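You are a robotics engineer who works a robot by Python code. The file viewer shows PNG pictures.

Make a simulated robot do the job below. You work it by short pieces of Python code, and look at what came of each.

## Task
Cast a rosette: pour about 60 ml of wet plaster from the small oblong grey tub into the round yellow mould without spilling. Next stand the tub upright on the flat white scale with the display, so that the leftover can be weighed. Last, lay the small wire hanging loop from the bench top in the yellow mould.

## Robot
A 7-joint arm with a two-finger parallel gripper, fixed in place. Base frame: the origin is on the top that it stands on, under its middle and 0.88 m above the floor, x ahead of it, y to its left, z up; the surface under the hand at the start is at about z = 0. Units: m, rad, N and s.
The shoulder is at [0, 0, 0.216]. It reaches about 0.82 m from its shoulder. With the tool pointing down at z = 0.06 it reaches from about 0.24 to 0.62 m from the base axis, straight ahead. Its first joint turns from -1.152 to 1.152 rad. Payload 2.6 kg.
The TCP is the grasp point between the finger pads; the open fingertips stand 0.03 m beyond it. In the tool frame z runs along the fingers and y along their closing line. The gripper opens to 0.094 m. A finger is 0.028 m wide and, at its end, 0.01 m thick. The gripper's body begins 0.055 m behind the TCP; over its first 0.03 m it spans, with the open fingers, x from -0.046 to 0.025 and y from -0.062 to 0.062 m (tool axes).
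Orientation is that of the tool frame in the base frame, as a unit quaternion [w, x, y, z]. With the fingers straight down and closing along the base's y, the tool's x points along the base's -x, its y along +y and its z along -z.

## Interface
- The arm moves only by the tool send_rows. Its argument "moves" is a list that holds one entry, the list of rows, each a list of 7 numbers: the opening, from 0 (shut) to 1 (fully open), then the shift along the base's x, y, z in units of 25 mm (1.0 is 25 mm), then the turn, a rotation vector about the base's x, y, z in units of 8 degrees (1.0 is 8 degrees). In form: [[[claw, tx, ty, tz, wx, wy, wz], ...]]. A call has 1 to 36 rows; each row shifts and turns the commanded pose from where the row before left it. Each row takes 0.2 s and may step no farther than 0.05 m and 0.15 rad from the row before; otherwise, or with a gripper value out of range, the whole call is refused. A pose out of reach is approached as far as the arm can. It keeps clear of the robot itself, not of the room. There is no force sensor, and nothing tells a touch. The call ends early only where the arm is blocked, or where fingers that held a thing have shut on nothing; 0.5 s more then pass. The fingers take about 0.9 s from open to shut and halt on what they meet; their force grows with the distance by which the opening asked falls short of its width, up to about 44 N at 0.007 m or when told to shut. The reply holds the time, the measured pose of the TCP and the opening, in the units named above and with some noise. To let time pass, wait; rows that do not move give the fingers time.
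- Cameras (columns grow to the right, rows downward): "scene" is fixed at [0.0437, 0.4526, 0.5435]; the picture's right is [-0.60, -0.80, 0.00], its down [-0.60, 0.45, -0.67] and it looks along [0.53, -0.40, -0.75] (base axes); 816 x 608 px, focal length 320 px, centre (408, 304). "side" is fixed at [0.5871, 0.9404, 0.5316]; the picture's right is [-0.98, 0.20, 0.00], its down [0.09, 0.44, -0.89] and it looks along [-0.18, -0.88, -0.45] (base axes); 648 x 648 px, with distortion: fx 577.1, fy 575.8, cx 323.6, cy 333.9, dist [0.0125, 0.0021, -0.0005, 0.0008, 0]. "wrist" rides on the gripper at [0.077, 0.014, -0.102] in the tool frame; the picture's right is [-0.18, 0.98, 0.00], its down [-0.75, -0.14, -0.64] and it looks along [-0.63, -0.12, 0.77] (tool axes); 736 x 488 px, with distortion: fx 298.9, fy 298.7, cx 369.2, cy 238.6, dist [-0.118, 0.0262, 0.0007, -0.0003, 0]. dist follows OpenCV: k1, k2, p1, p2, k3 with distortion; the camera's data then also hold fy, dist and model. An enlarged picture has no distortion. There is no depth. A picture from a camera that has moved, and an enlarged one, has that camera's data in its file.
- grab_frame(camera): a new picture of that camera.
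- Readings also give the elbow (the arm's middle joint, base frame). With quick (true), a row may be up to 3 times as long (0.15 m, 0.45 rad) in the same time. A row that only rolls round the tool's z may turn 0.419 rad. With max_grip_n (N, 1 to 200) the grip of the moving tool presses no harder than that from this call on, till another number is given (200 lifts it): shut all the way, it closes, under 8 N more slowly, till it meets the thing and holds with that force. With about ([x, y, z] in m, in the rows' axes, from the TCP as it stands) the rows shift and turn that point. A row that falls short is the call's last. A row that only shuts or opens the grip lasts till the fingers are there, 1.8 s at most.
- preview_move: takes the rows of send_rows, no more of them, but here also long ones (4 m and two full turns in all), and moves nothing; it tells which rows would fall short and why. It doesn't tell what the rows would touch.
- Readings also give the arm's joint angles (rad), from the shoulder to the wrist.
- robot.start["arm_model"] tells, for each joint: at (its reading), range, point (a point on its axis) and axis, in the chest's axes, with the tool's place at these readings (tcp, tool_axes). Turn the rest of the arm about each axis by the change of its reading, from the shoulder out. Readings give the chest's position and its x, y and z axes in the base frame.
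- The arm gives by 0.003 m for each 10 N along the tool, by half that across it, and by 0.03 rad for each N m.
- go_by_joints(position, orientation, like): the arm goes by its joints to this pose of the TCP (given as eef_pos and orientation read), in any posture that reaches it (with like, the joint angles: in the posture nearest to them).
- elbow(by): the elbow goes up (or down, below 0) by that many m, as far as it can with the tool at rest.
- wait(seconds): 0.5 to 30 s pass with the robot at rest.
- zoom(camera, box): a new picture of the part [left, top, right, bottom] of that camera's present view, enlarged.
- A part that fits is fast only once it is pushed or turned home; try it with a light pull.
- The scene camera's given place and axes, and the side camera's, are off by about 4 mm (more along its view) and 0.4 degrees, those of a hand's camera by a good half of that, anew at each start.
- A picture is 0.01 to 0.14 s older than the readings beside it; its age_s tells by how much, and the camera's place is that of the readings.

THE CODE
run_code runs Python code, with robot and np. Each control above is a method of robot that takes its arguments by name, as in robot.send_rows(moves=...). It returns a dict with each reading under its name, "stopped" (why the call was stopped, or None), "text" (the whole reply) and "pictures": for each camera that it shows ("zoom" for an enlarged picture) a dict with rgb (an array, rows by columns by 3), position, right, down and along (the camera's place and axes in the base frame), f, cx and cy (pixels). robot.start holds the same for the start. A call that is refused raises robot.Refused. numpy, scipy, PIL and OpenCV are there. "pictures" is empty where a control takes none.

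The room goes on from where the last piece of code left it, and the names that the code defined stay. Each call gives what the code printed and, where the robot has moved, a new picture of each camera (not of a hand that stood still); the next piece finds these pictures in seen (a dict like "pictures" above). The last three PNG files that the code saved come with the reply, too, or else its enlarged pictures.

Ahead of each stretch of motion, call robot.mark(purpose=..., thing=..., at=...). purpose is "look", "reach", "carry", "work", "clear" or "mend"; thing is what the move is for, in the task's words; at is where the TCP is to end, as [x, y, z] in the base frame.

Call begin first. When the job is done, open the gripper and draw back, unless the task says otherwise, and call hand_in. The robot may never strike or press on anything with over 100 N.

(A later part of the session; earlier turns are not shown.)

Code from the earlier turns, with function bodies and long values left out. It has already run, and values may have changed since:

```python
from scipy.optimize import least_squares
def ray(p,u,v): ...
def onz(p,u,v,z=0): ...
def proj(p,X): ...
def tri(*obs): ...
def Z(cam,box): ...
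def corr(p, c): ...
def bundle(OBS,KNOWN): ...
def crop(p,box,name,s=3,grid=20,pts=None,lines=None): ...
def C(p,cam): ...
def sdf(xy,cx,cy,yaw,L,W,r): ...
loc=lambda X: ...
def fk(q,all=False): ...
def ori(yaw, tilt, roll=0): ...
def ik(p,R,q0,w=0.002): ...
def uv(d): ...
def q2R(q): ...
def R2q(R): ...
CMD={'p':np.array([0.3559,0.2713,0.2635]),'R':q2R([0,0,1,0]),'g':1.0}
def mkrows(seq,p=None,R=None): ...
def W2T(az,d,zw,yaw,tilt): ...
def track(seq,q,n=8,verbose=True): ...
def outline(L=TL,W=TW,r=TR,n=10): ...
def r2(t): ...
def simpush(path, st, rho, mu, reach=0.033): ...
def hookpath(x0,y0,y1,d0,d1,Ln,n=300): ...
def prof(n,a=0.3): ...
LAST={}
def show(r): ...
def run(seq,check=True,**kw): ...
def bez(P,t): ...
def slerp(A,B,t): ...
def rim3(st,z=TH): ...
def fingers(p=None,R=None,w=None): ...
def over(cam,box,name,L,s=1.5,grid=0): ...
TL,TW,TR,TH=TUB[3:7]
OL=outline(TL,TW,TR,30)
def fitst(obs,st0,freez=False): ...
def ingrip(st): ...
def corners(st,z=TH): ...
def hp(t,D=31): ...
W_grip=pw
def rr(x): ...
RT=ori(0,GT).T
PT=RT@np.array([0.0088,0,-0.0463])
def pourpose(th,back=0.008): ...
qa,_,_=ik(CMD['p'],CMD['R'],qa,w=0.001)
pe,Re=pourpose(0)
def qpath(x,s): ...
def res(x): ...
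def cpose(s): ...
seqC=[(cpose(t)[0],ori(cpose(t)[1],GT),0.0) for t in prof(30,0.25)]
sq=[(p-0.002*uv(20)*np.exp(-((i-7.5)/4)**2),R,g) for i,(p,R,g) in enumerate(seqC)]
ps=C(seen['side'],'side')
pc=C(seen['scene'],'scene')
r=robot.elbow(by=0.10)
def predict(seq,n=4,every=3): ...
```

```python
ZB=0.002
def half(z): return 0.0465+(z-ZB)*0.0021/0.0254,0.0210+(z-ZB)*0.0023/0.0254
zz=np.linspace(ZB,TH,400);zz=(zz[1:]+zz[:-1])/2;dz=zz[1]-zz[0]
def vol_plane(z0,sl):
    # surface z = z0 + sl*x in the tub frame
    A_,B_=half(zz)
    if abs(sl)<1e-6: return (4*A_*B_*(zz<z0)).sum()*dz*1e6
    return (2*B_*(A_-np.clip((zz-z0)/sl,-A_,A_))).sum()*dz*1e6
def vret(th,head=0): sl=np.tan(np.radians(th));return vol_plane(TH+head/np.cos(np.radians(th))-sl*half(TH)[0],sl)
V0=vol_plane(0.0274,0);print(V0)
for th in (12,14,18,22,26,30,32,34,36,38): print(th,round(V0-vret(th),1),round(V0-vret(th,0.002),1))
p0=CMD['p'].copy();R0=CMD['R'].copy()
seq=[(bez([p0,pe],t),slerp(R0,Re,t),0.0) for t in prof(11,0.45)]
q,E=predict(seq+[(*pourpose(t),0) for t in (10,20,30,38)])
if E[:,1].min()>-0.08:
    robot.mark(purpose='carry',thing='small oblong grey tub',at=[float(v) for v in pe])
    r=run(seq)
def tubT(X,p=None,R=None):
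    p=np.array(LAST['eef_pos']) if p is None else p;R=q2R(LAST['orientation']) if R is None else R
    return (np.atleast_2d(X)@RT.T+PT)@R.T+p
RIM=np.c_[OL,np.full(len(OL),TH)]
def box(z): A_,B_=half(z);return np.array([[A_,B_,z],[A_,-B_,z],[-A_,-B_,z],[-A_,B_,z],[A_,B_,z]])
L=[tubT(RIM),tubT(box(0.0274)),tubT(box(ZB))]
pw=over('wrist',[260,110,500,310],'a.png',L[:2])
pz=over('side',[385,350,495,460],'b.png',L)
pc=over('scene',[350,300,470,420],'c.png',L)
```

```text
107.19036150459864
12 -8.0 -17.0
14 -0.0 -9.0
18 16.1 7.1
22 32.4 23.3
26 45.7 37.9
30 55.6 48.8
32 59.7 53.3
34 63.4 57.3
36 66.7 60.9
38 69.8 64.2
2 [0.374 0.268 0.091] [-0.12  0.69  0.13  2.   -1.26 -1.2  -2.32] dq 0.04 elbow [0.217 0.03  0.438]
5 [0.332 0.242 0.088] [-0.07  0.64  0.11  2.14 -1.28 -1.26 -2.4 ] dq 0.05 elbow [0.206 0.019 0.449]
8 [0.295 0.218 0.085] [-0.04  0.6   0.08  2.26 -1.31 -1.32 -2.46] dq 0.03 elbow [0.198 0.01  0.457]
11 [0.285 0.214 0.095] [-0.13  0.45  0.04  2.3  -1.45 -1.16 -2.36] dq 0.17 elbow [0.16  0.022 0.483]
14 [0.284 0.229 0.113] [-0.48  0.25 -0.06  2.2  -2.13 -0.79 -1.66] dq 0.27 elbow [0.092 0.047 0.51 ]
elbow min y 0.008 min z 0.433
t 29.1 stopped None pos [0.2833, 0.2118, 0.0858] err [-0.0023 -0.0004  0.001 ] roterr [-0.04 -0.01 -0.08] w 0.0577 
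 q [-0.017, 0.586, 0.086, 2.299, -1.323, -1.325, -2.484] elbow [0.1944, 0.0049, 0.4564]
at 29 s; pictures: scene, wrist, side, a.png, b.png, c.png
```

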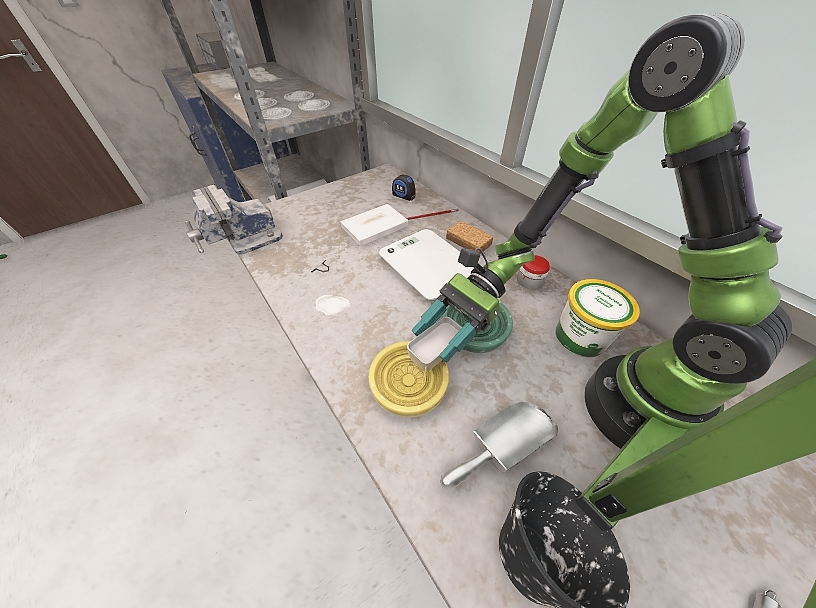

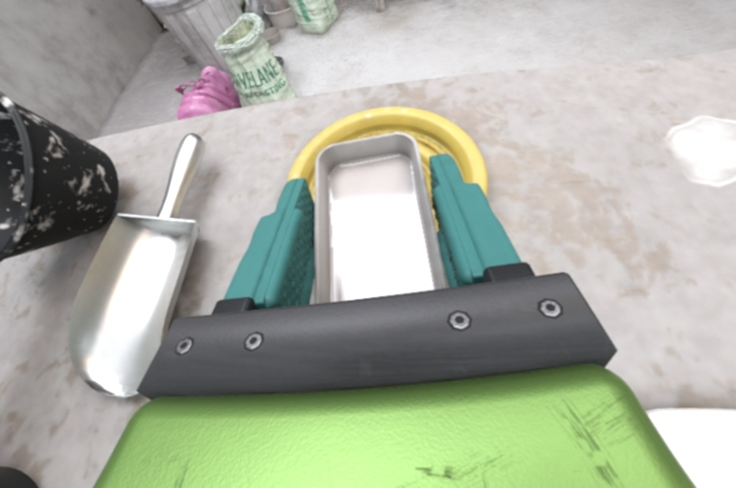

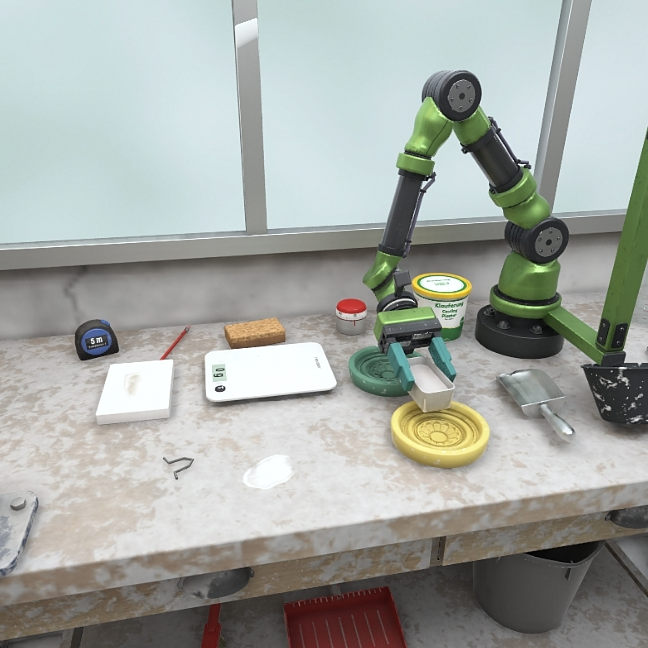

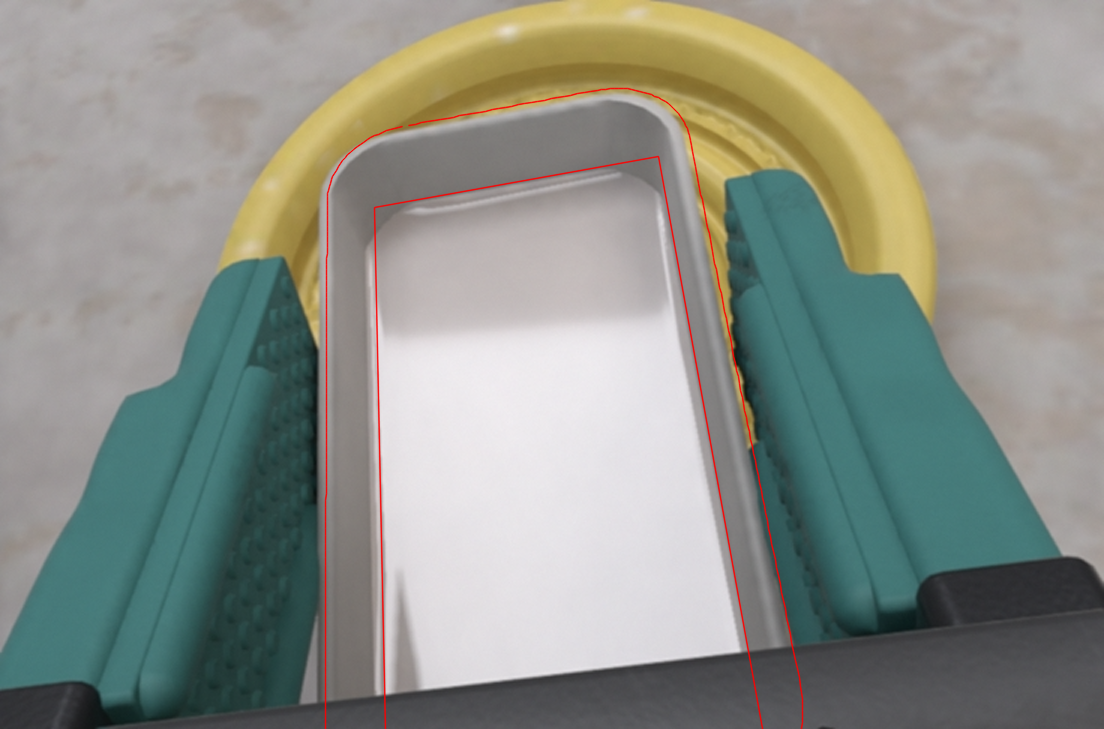

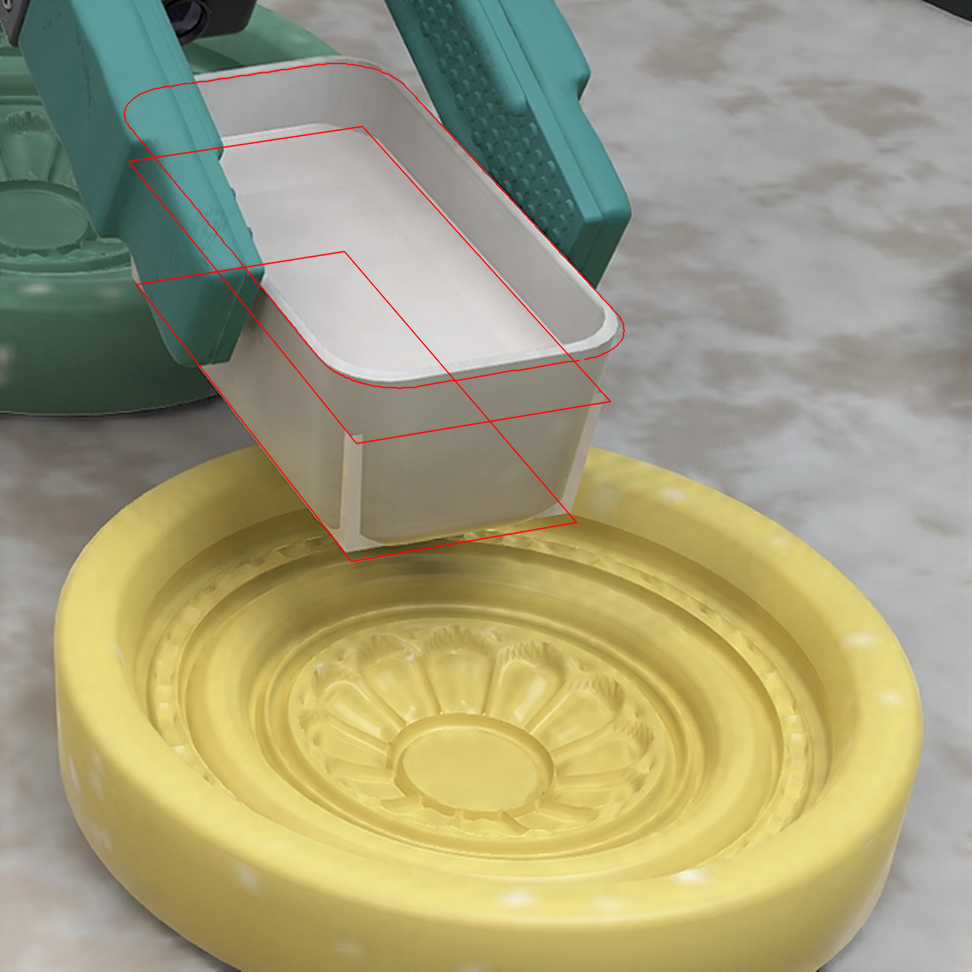

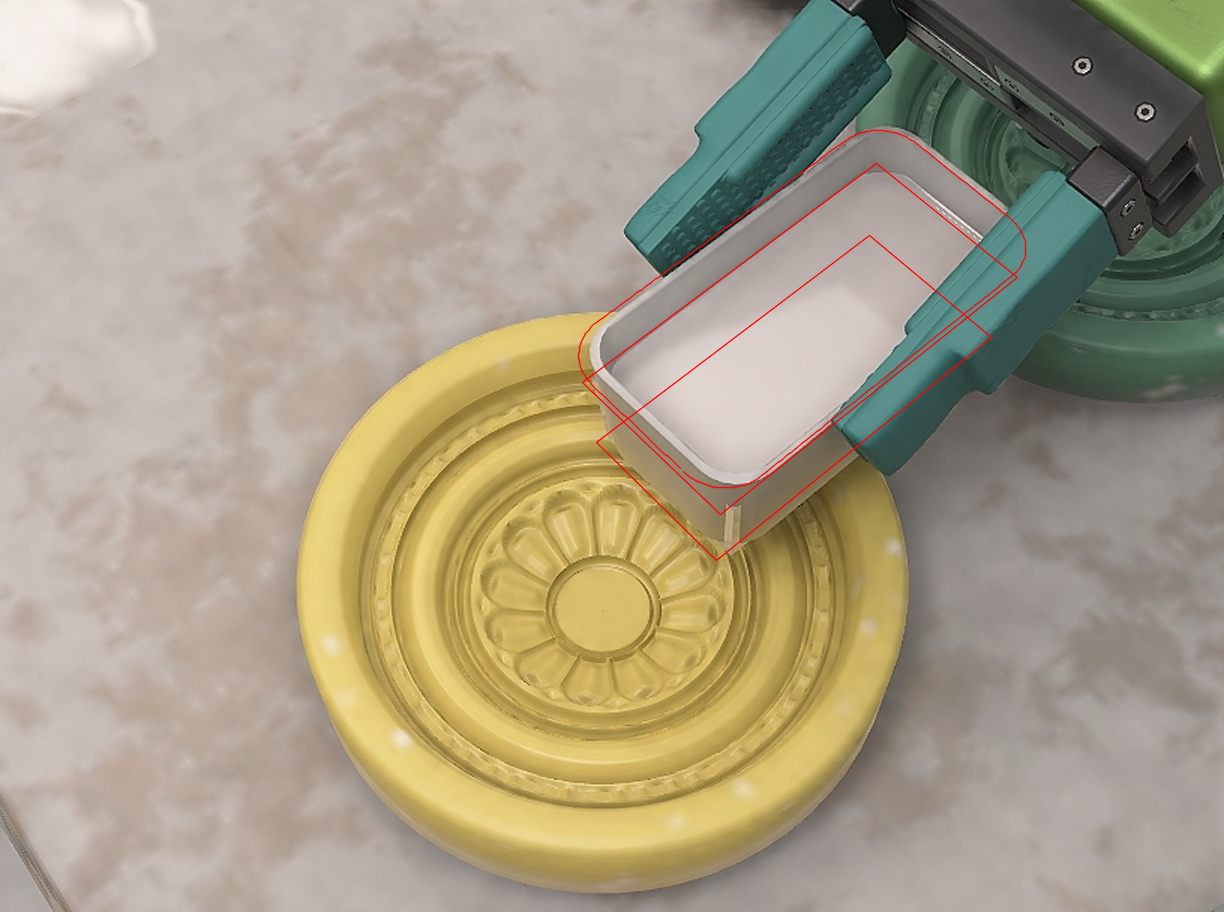

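```python
ths=[1,3.5,7,10,12.5,14.2]+list(np.linspace(15.4,29.4,14))+[30,30]
robot.mark(purpose='work',thing='pour wet plaster from the grey tub into the round yellow mould',at=[float(v) for v in pourpose(33)[0]])
r=run([(*pourpose(t),0.0) for t in ths])
def surf(th,head=0):
    sl=np.tan(np.radians(th));z0=TH+head/np.cos(np.radians(th))-sl*half(TH)[0];xb=(ZB-z0)/sl;A_,B_=half(TH);zt=z0+sl*A_
    return np.array([[A_,B_,zt],[A_,-B_,zt],[xb,-0.021,ZB],[xb,0.021,ZB],[A_,B_,zt]])
L=[tubT(RIM),tubT(surf(30))]
pw=over('wrist',[260,110,500,310],'a.png',[])
pz=over('side',[385,340,505,460],'b.png',L)
pc=over('scene',[350,300,470,420],'c.png',L)
```

```text
t 33.5 stopped None pos [0.2827, 0.2228, 0.1107] err [-0.0019 -0.001   0.0014] roterr [ 0.03 -0.14 -0.1 ] w 0.0578 
 q [-0.351, 0.265, -0.003, 2.253, -1.894, -0.848, -1.916] elbow [0.1025, 0.034, 0.5058]
at 35 s; pictures: scene, wrist, side, a.png, b.png, c.png
```

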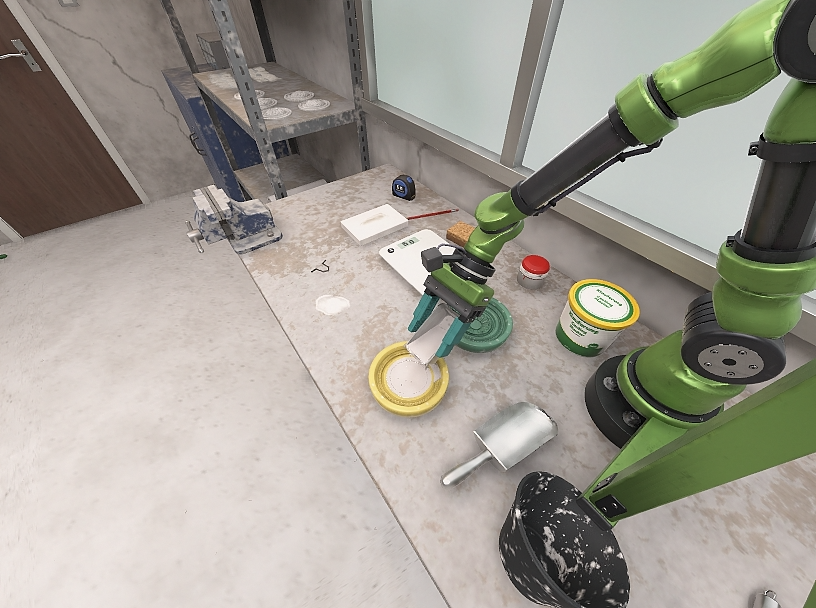

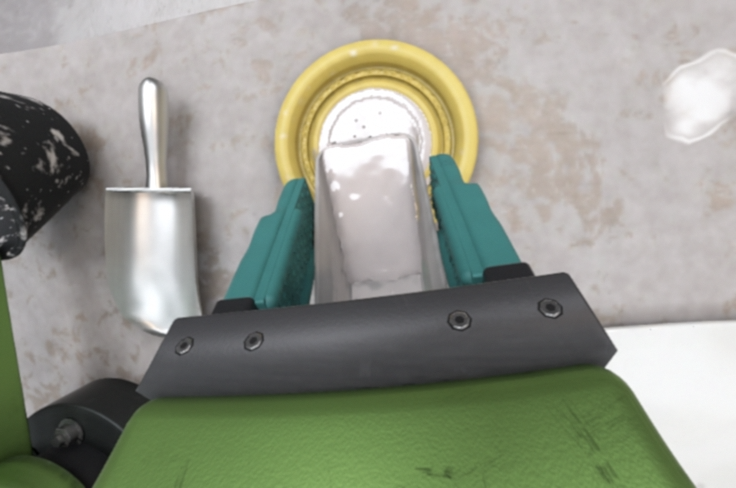

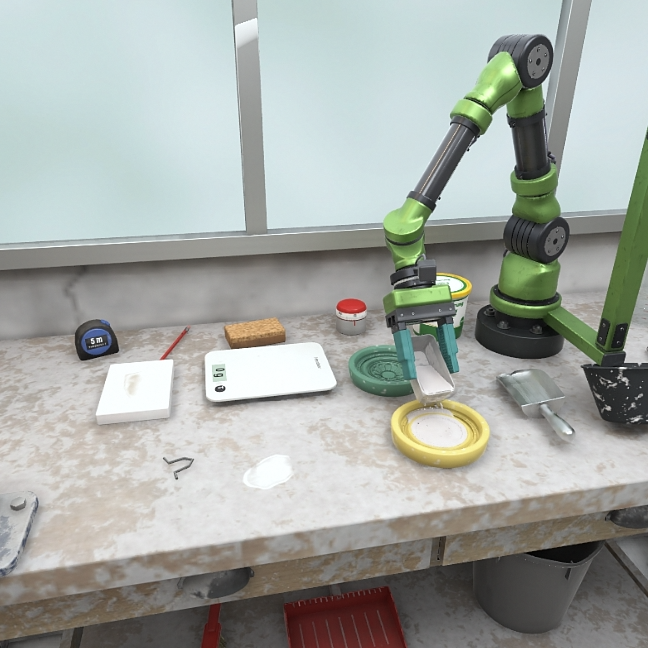

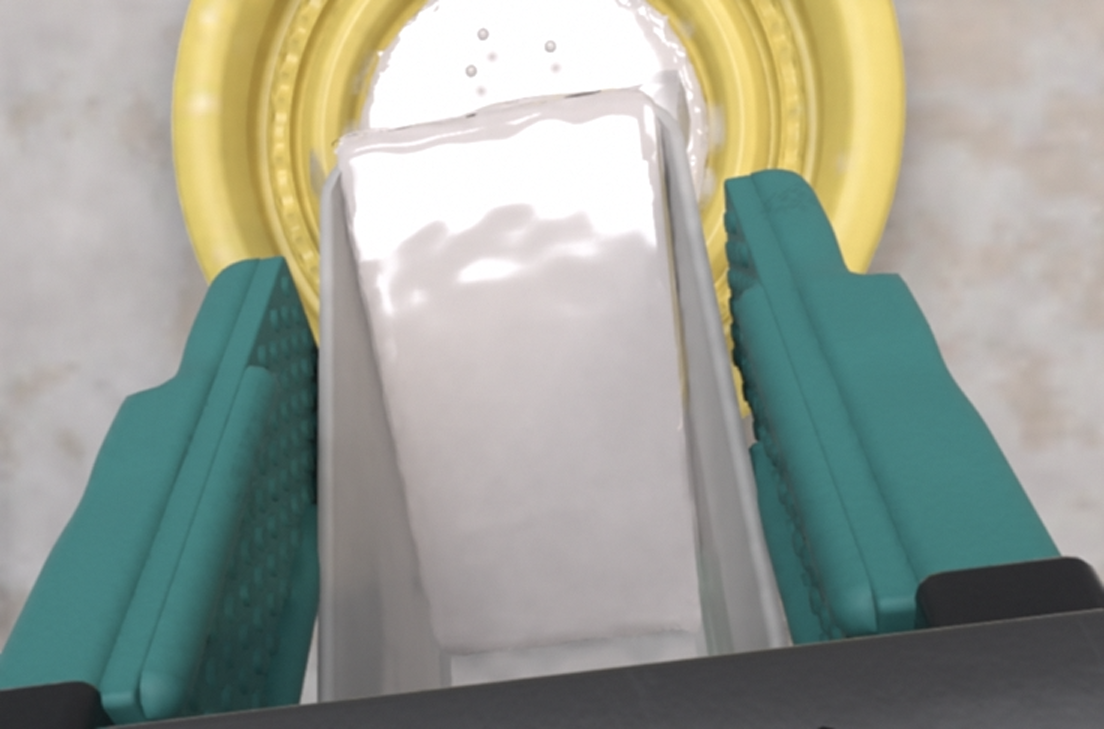

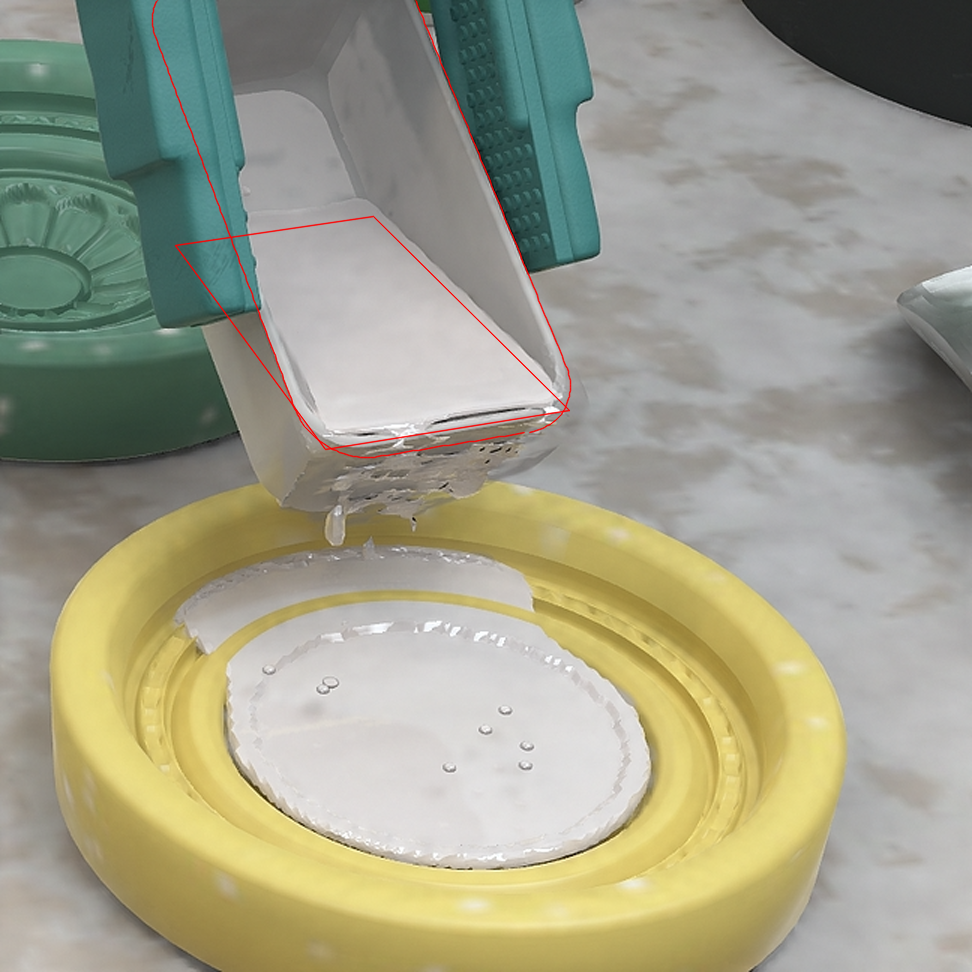

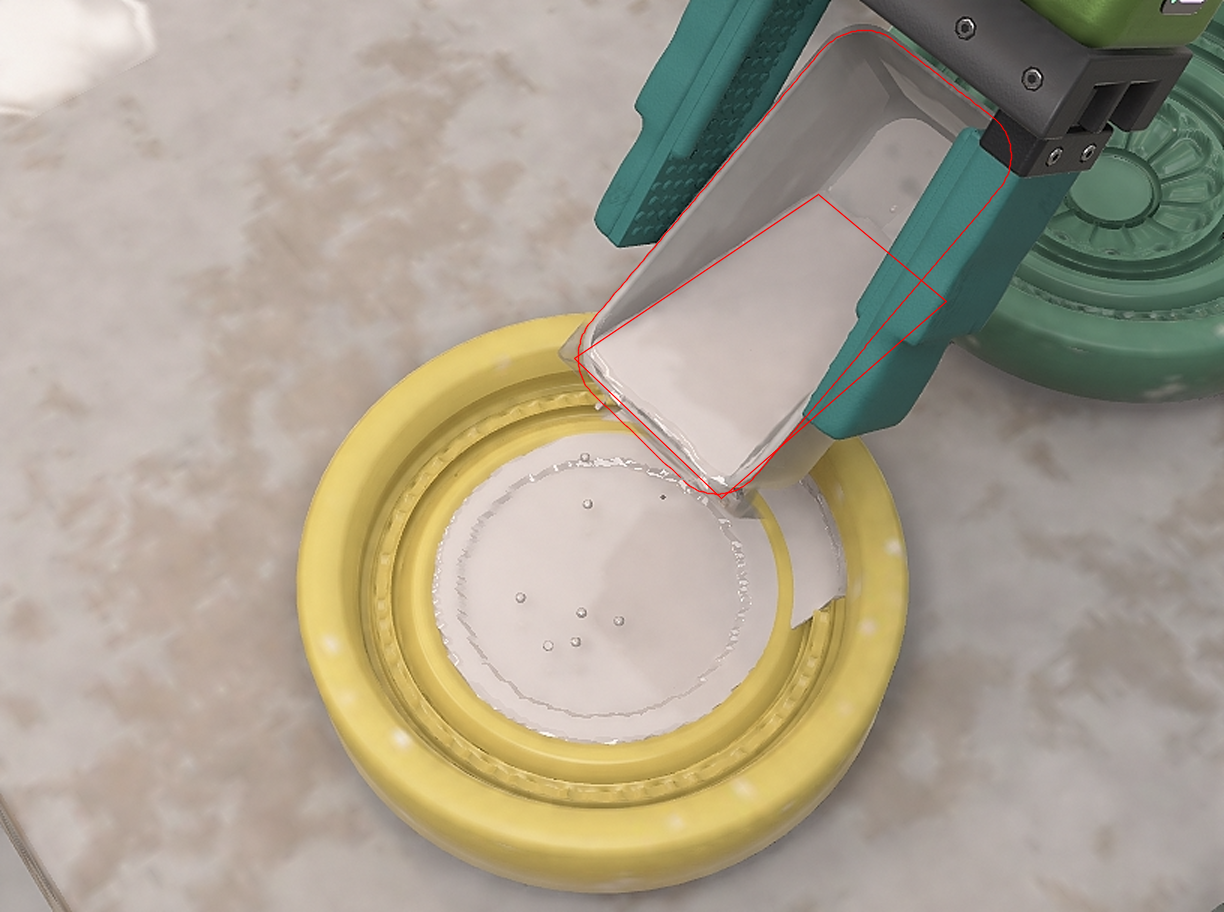

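```python
def tubray(p,u,v):
    # wrist pictures: use the fixed mount, free of reading noise
    o,d=ray(p,u,v);Rc=np.stack([p['right'],p['down'],p['along']],1)
    return RT.T@(WC_P-PT),RT.T@(WC_R@(Rc.T@d))
acc=[]
for i in range(6):
    g_=robot.grab_frame(camera='wrist');w=C(g_['pictures']['wrist'],'wrist')
    if i==0: print(g_['text'],list(g_))
    P_=np.array(g_.get('eef_pos',LAST['eef_pos']));R_=q2R(g_.get('orientation',LAST['orientation']))
    acc.append((R_.T@(w['position']-P_),R_.T@np.stack([w['right'],w['down'],w['along']],1)))
WC_P=np.mean([a[0] for a in acc],0);WC_R=np.mean([a[1] for a in acc],0);print(WC_P)
def tubz(p,u,v,z):
    o,d=tubray(p,u,v);return o+d*(z-o[2])/d[2]
print('shore',[tubz(pw,u/1.5,v/1.5,ZB) for u,v in [(470,655),(570,643),(680,632)]])
print('lip',tubz(W_grip,490/1.5,109/1.5,TH),tubz(pw,490/1.5,113/1.5,TH))
pw=over('wrist',[260,110,500,310],'a.png',[])
pz=over('side',[385,340,505,460],'b.png',[])
pc=over('scene',[350,300,470,420],'c.png',[])
```

```text
taken ['stopped', 'text', 'taken', 'pictures']
[ 0.0776  0.0128 -0.0998]
shore [array([-0.0209,  0.0163,  0.002 ]), array([-0.021 ,  0.0006,  0.002 ]), array([-0.0213, -0.0162,  0.002 ])]
lip [0.053  0.0012 0.0396] [0.0521 0.0013 0.0396]
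at 40 s; pictures: a.png, b.png, c.png
```

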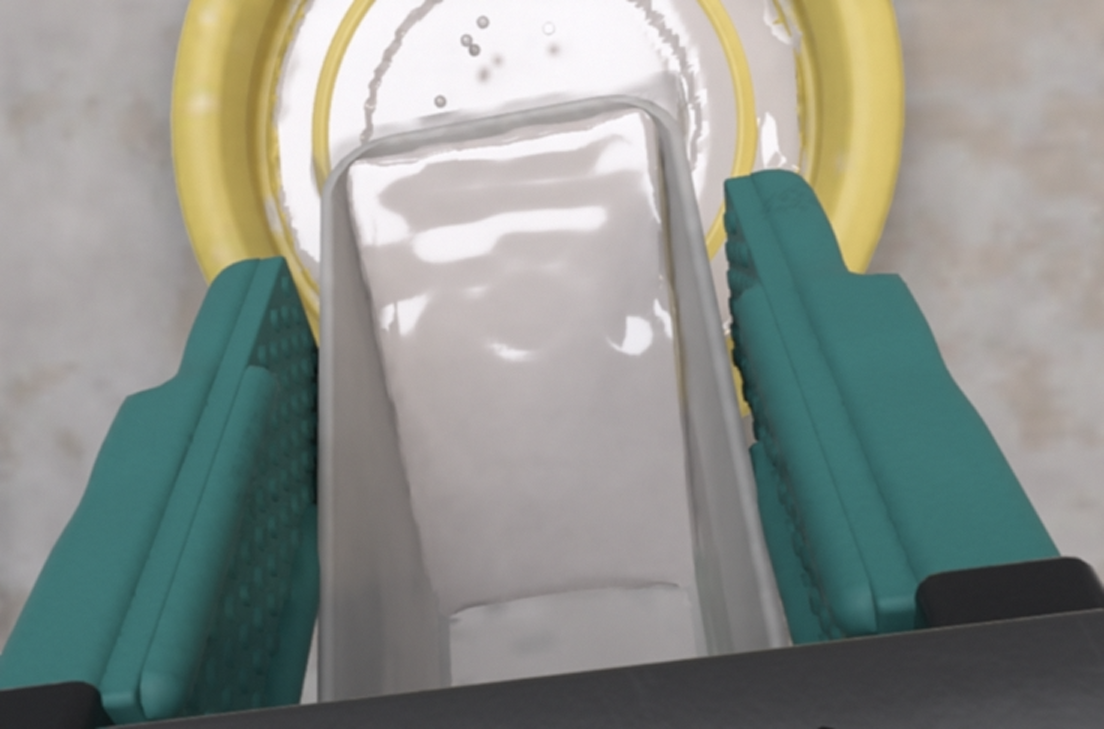

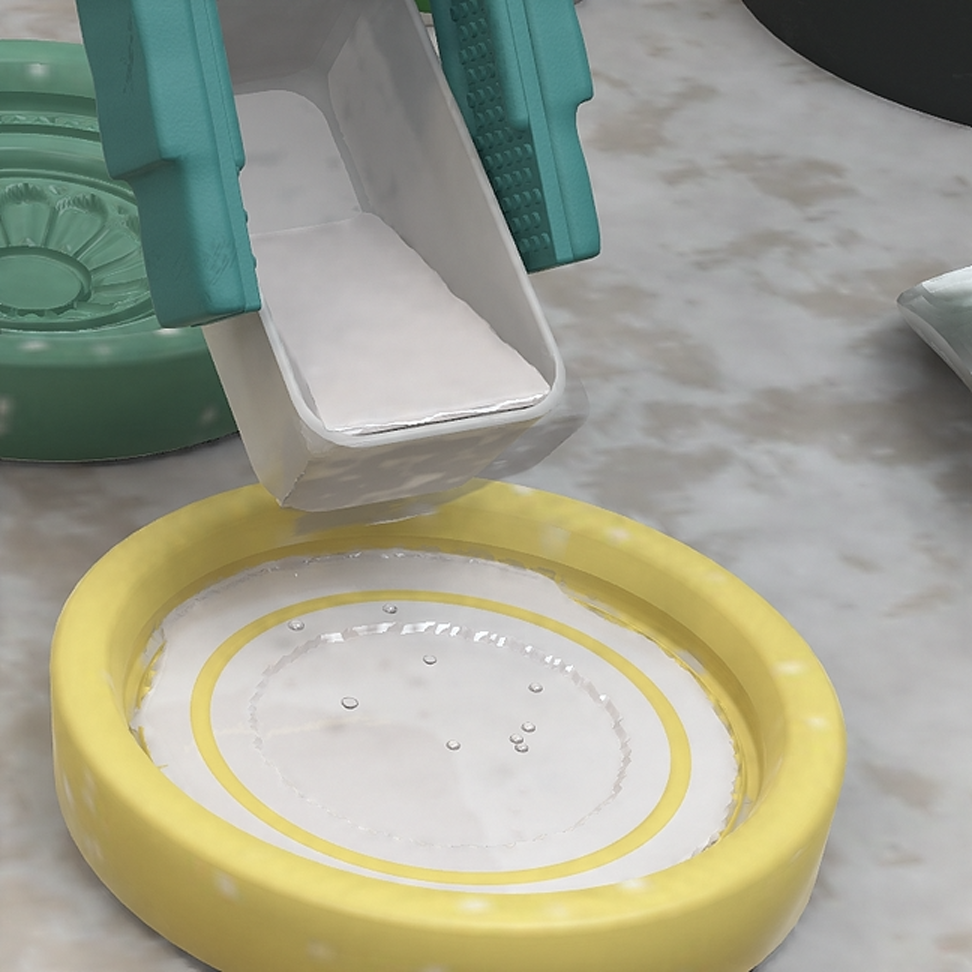

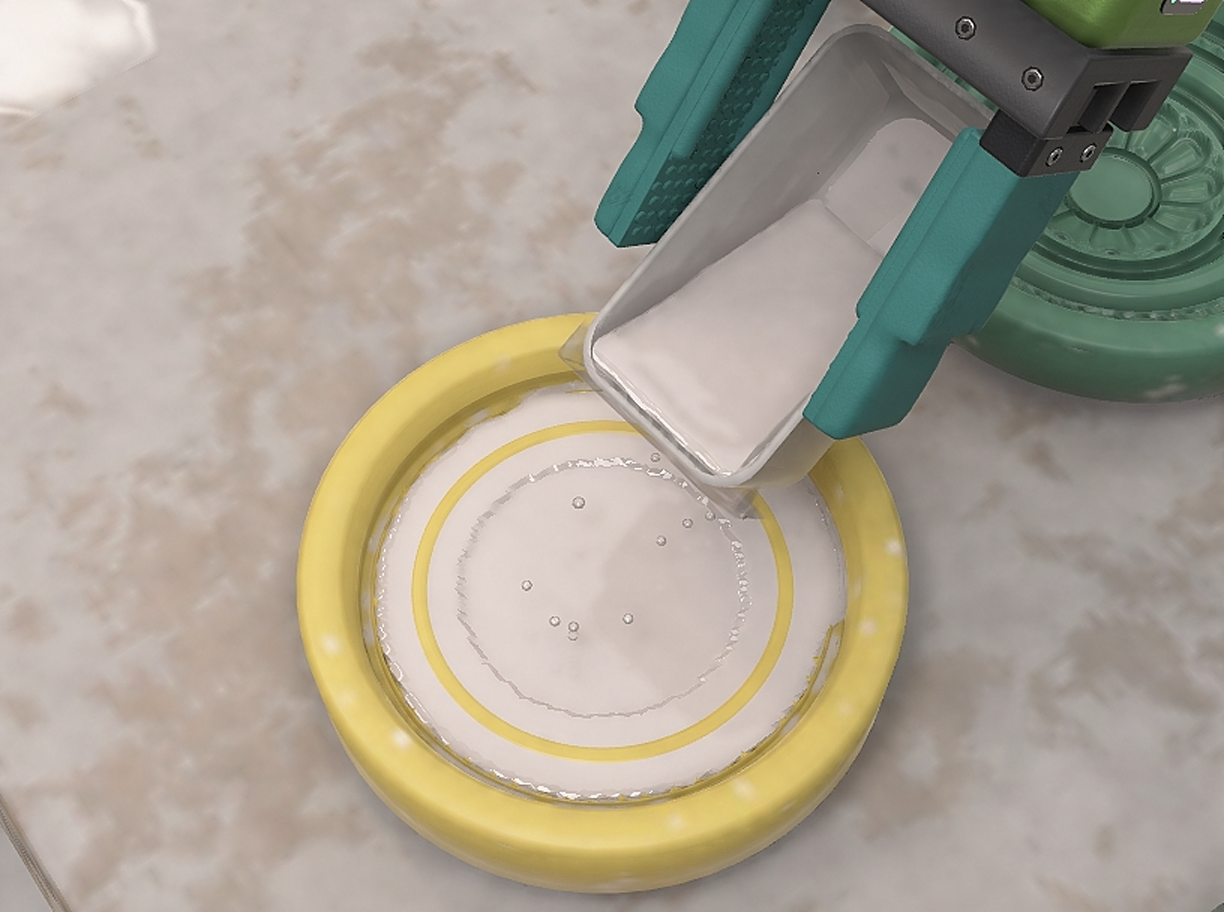

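```python
for zb in (0.002,0.003):
    sh=np.array([tubz(pw,u/1.5,v/1.5,zb) for u,v in [(480,603),(570,588),(660,583)]]);print(sh)
    x=sh[:,0].mean()+0.0005
    for th in (30,30.7):
        sl=np.tan(np.radians(th));print(zb,th,'left',vol_plane(zb-sl*x,sl),'poured',V0-vol_plane(zb-sl*x,sl),'level at lip',zb+sl*(0.0496-x))
# yellow ridge in the mould
ring=[(pz,u/1.5,v/1.5) for u,v in [(200,705),(235,638),(370,595),(520,620),(640,690),(682,770),(630,850),(490,878),(340,843),(230,770)]]+[(pc,u/1.5,v/1.5) for u,v in [(420,590),(470,475),(600,427),(786,590),(740,698),(605,754),(470,701)]]
def rr(x):
    P=np.array([onz(p,u,v,x[3]) for p,u,v in ring]);return np.linalg.norm(P[:,:2]-x[:2],axis=1)-x[2]
s=least_squares(rr,[0.279,0.281,0.045,0.015]);print('ridge',s.x,np.abs(s.fun).max())
for a_,b_ in [((349,703),(578,502)),((535,688),(628,619)),((453,745),(527,585)),((429,660),(661,541))]:
    print(tri((pz,a_[0]/1.5,a_[1]/1.5),(pc,b_[0]/1.5,b_[1]/1.5)))
```

```text
[[-0.0127  0.0142  0.002 ]
 [-0.0121 -0.0003  0.002 ]
 [-0.0132 -0.0143  0.002 ]]
0.002 30 left 46.014980878869736 poured 61.175380625728906 level at lip 0.037644360168578375
0.002 30.7 left 47.45896411731254 poured 59.7313973872861 level at lip 0.038657248527046384
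[[-0.013   0.0141  0.003 ]
 [-0.0125 -0.0004  0.003 ]
 [-0.0135 -0.0143  0.003 ]]
0.003 30 left 49.43895841994258 poured 57.75140308465606 level at lip 0.0388509362435518
0.003 30.7 left 50.90673302426703 poured 56.283628480331615 level at lip 0.039869694773359374
ridge [0.2794 0.2816 0.0434 0.0174] 0.002165184645768342
(array([0.2965, 0.2765, 0.0234]), [np.float64(0.0012806714260292056), np.float64(0.0012806714260291715)])
(array([0.2635, 0.286 , 0.0278]), [np.float64(1.3234604382441567e-05), np.float64(1.3234604382318862e-05)])
(array([0.2847, 0.2996, 0.0277]), [np.float64(6.781154565376911e-05), np.float64(6.781154565369529e-05)])
(array([0.2766, 0.2663, 0.0229]), [np.float64(0.0008756836031450919), np.float64(0.0008756836031450467)])
at 40 s; pictures: none, as the robot has not moved
```

```python
r=run([(*pourpose(30+2.5*t,0.008-0.010*t),0.0) for t in prof(7,0.45)])
r=robot.wait(seconds=2.5);LAST.update(r);show(r)
pw=over('wrist',[260,110,500,310],'a.png',[])
pz=over('side',[385,340,505,460],'b.png',[])
pc=over('scene',[350,300,470,420],'c.png',[])
```

```text
t 44.2 stopped None pos [0.2817, 0.2351, 0.1116] err [-0.0019 -0.0003  0.0011] roterr [ 0.06  0.11 -0.31] w 0.0574 
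 q [-0.403, 0.264, 0.0, 2.229, -1.969, -0.812, -1.812] elbow [0.0986, 0.0397, 0.5066]
t 46.7 stopped None pos [0.2816, 0.235, 0.1115] err [-0.002  -0.0004  0.001 ] roterr [ 0.16  0.17 -0.21] w 0.0574 
 q [-0.403, 0.264, -0.002, 2.229, -1.969, -0.812, -1.812] elbow [0.0986, 0.0397, 0.5066]
at 48 s; pictures: scene, wrist, side, a.png, b.png, c.png
```

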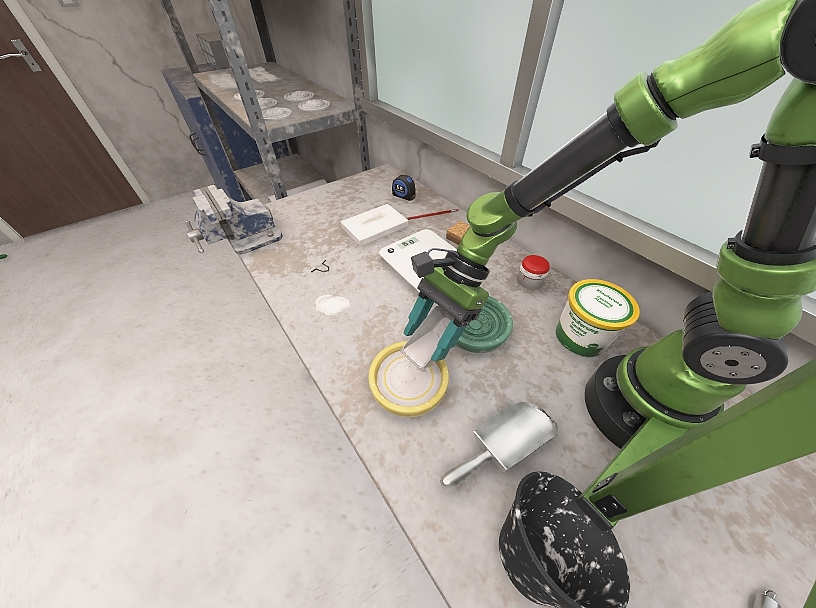

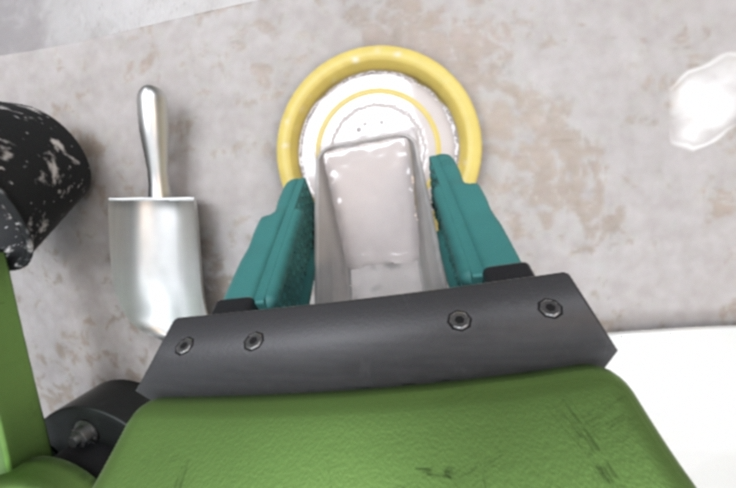

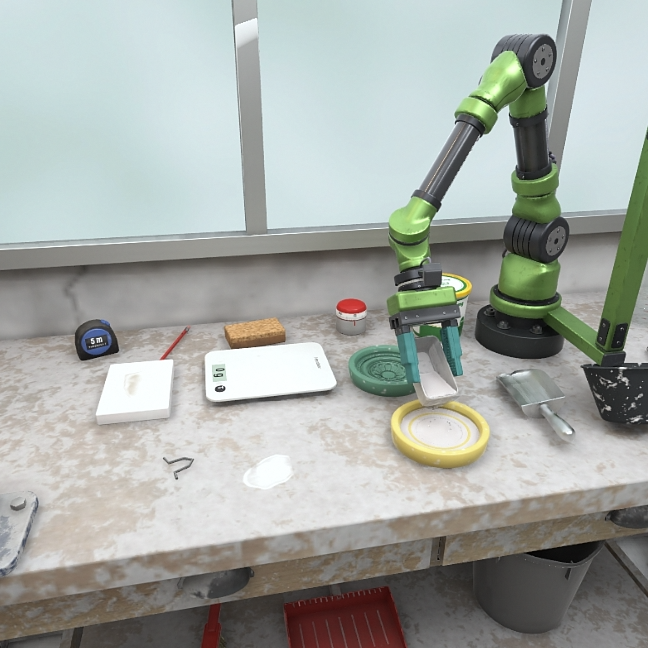

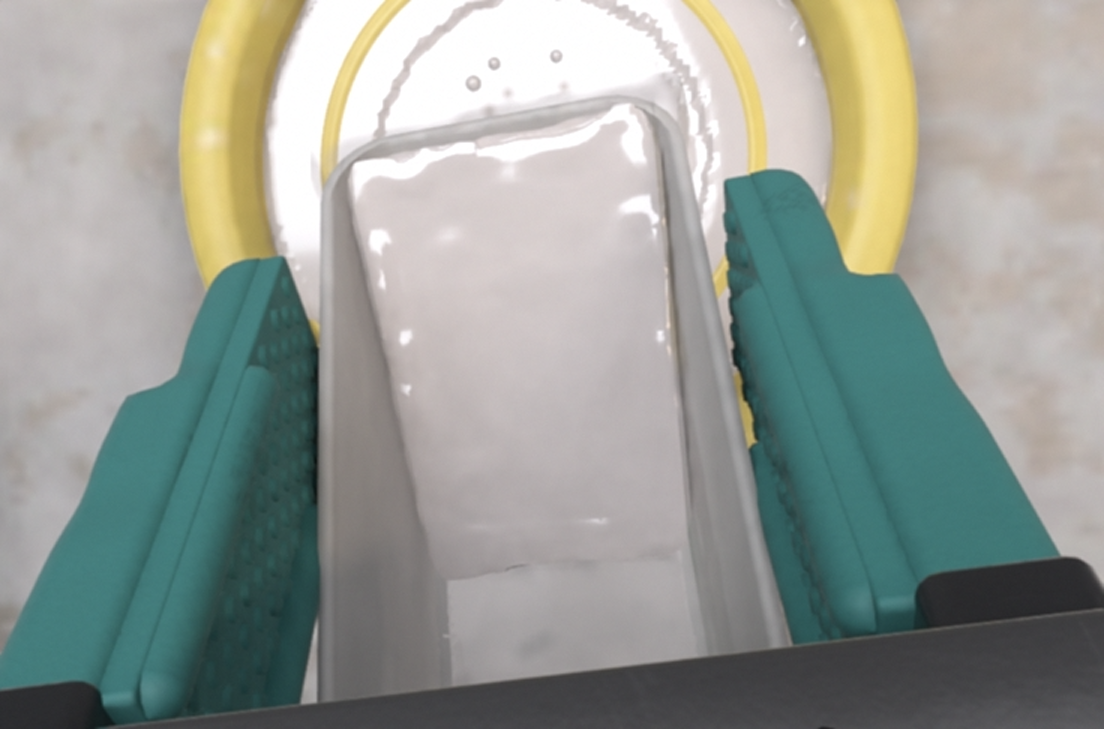

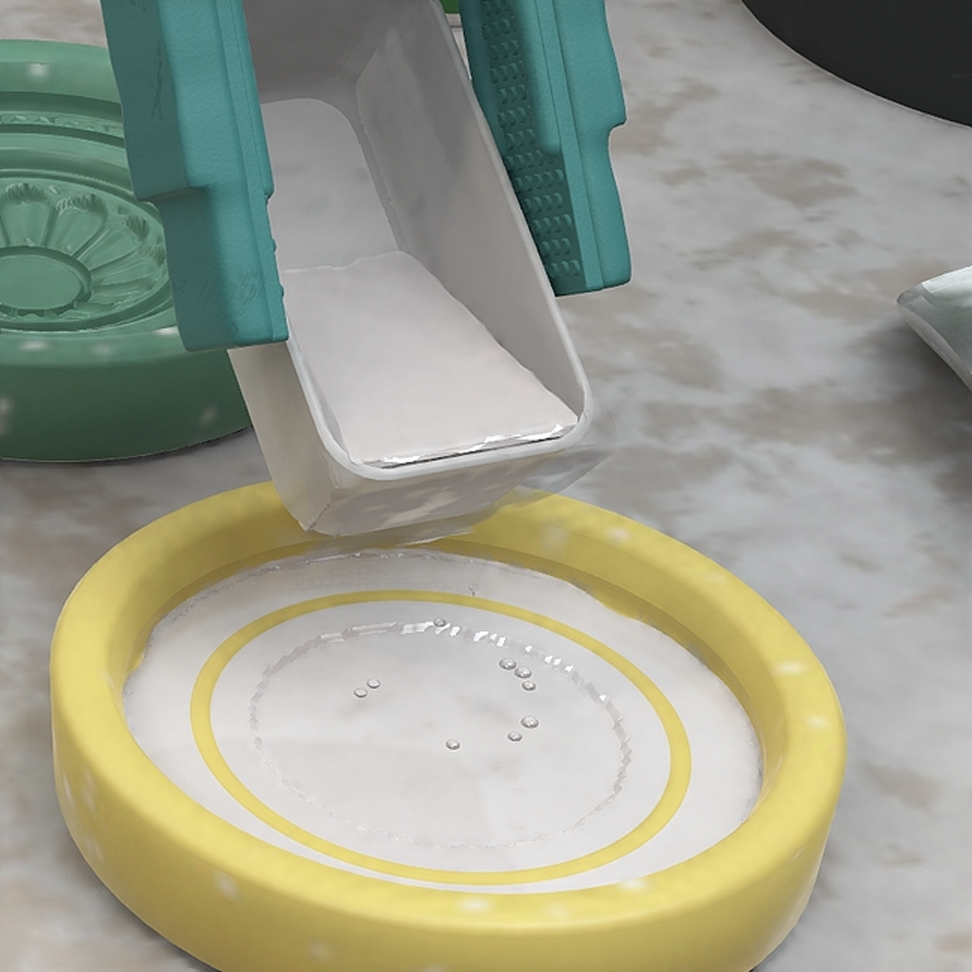

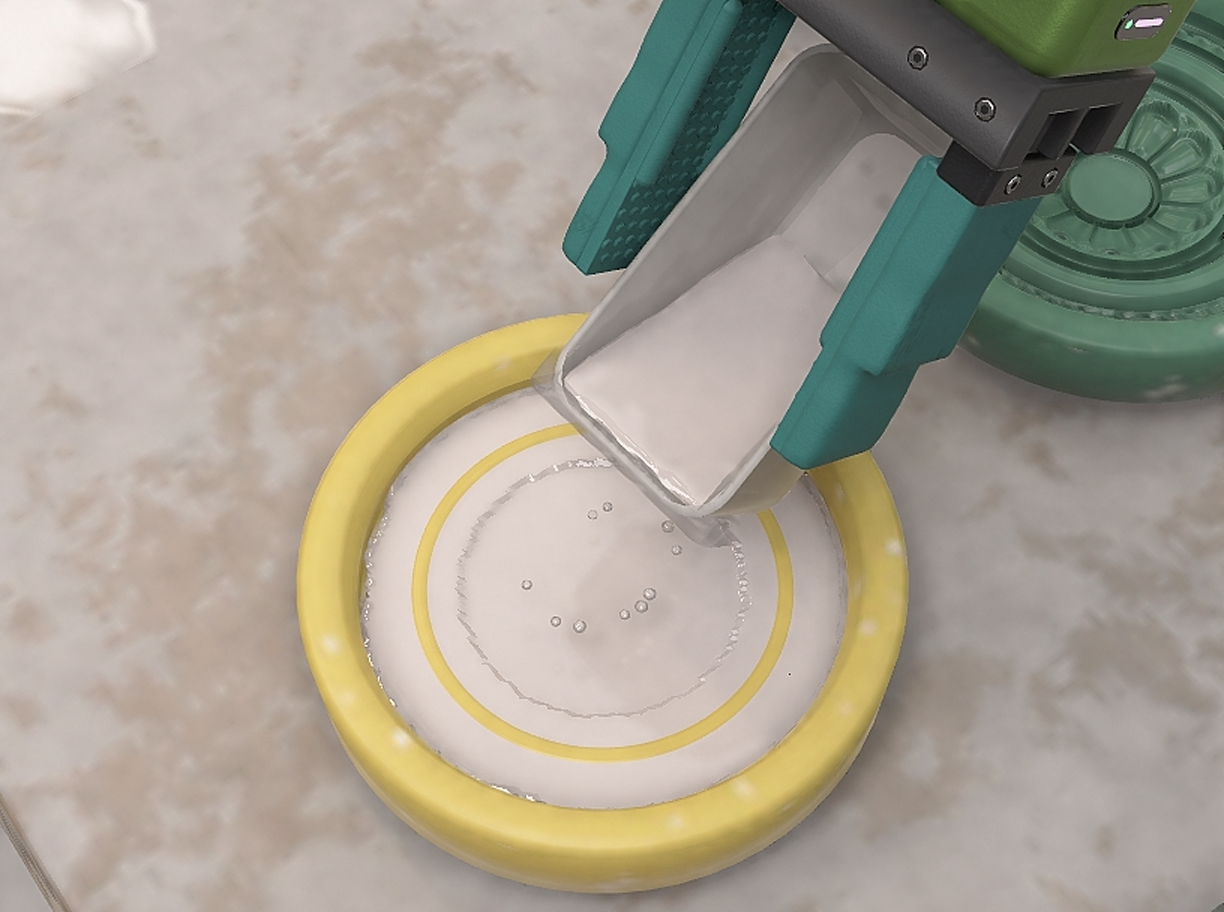

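```python
for zb in (0.002,0.003):
    x=np.mean([tubz(pw,u/1.5,v/1.5,zb)[0] for u,v in [(480,575),(570,562),(660,552)]])+0.0005
    sl=np.tan(np.radians(33));print(zb,x,'poured',V0-vol_plane(zb-sl*x,sl))
seq=[(*pourpose(32.5*(1-t),-0.002),0.0) for t in prof(10,0.4)]
q,E=predict(seq)
r=run(seq)
pw=over('wrist',[260,110,500,310],'a.png',[])
pz=over('side',[385,350,495,460],'b.png',[])
pc=over('scene',[350,300,470,420],'c.png',[])
```

```text
0.002 -0.00742022727992271 poured 63.062599782377895
0.003 -0.007808303673586156 poured 59.784809548295684
2 [0.284 0.231 0.107] [-0.3   0.31  0.02  2.26 -1.76 -0.88 -2.04] dq 0.11 elbow [0.115 0.038 0.504]
5 [0.284 0.225 0.096] [-0.15  0.44  0.06  2.3  -1.47 -1.1  -2.34] dq 0.08 elbow [0.154 0.025 0.486]
8 [0.285 0.222 0.086] [-0.04  0.58  0.11  2.29 -1.32 -1.28 -2.48] dq 0.04 elbow [0.193 0.011 0.46 ]
9 [0.285 0.222 0.085] [-0.03  0.6   0.11  2.29 -1.31 -1.3  -2.49] dq 0.01 elbow [0.197 0.01  0.458]
elbow min y 0.010 min z 0.458
t 53.2 stopped None pos [0.2826, 0.2213, 0.0873] err [-0.0021 -0.0009  0.0025] roterr [ 0.32  0.09 -0.21] w 0.0574 
 q [-0.058, 0.581, 0.08, 2.295, -1.292, -1.318, -2.477] elbow [0.1923, 0.0137, 0.4623]
at 54 s; pictures: scene, wrist, side, a.png, b.png, c.png
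```

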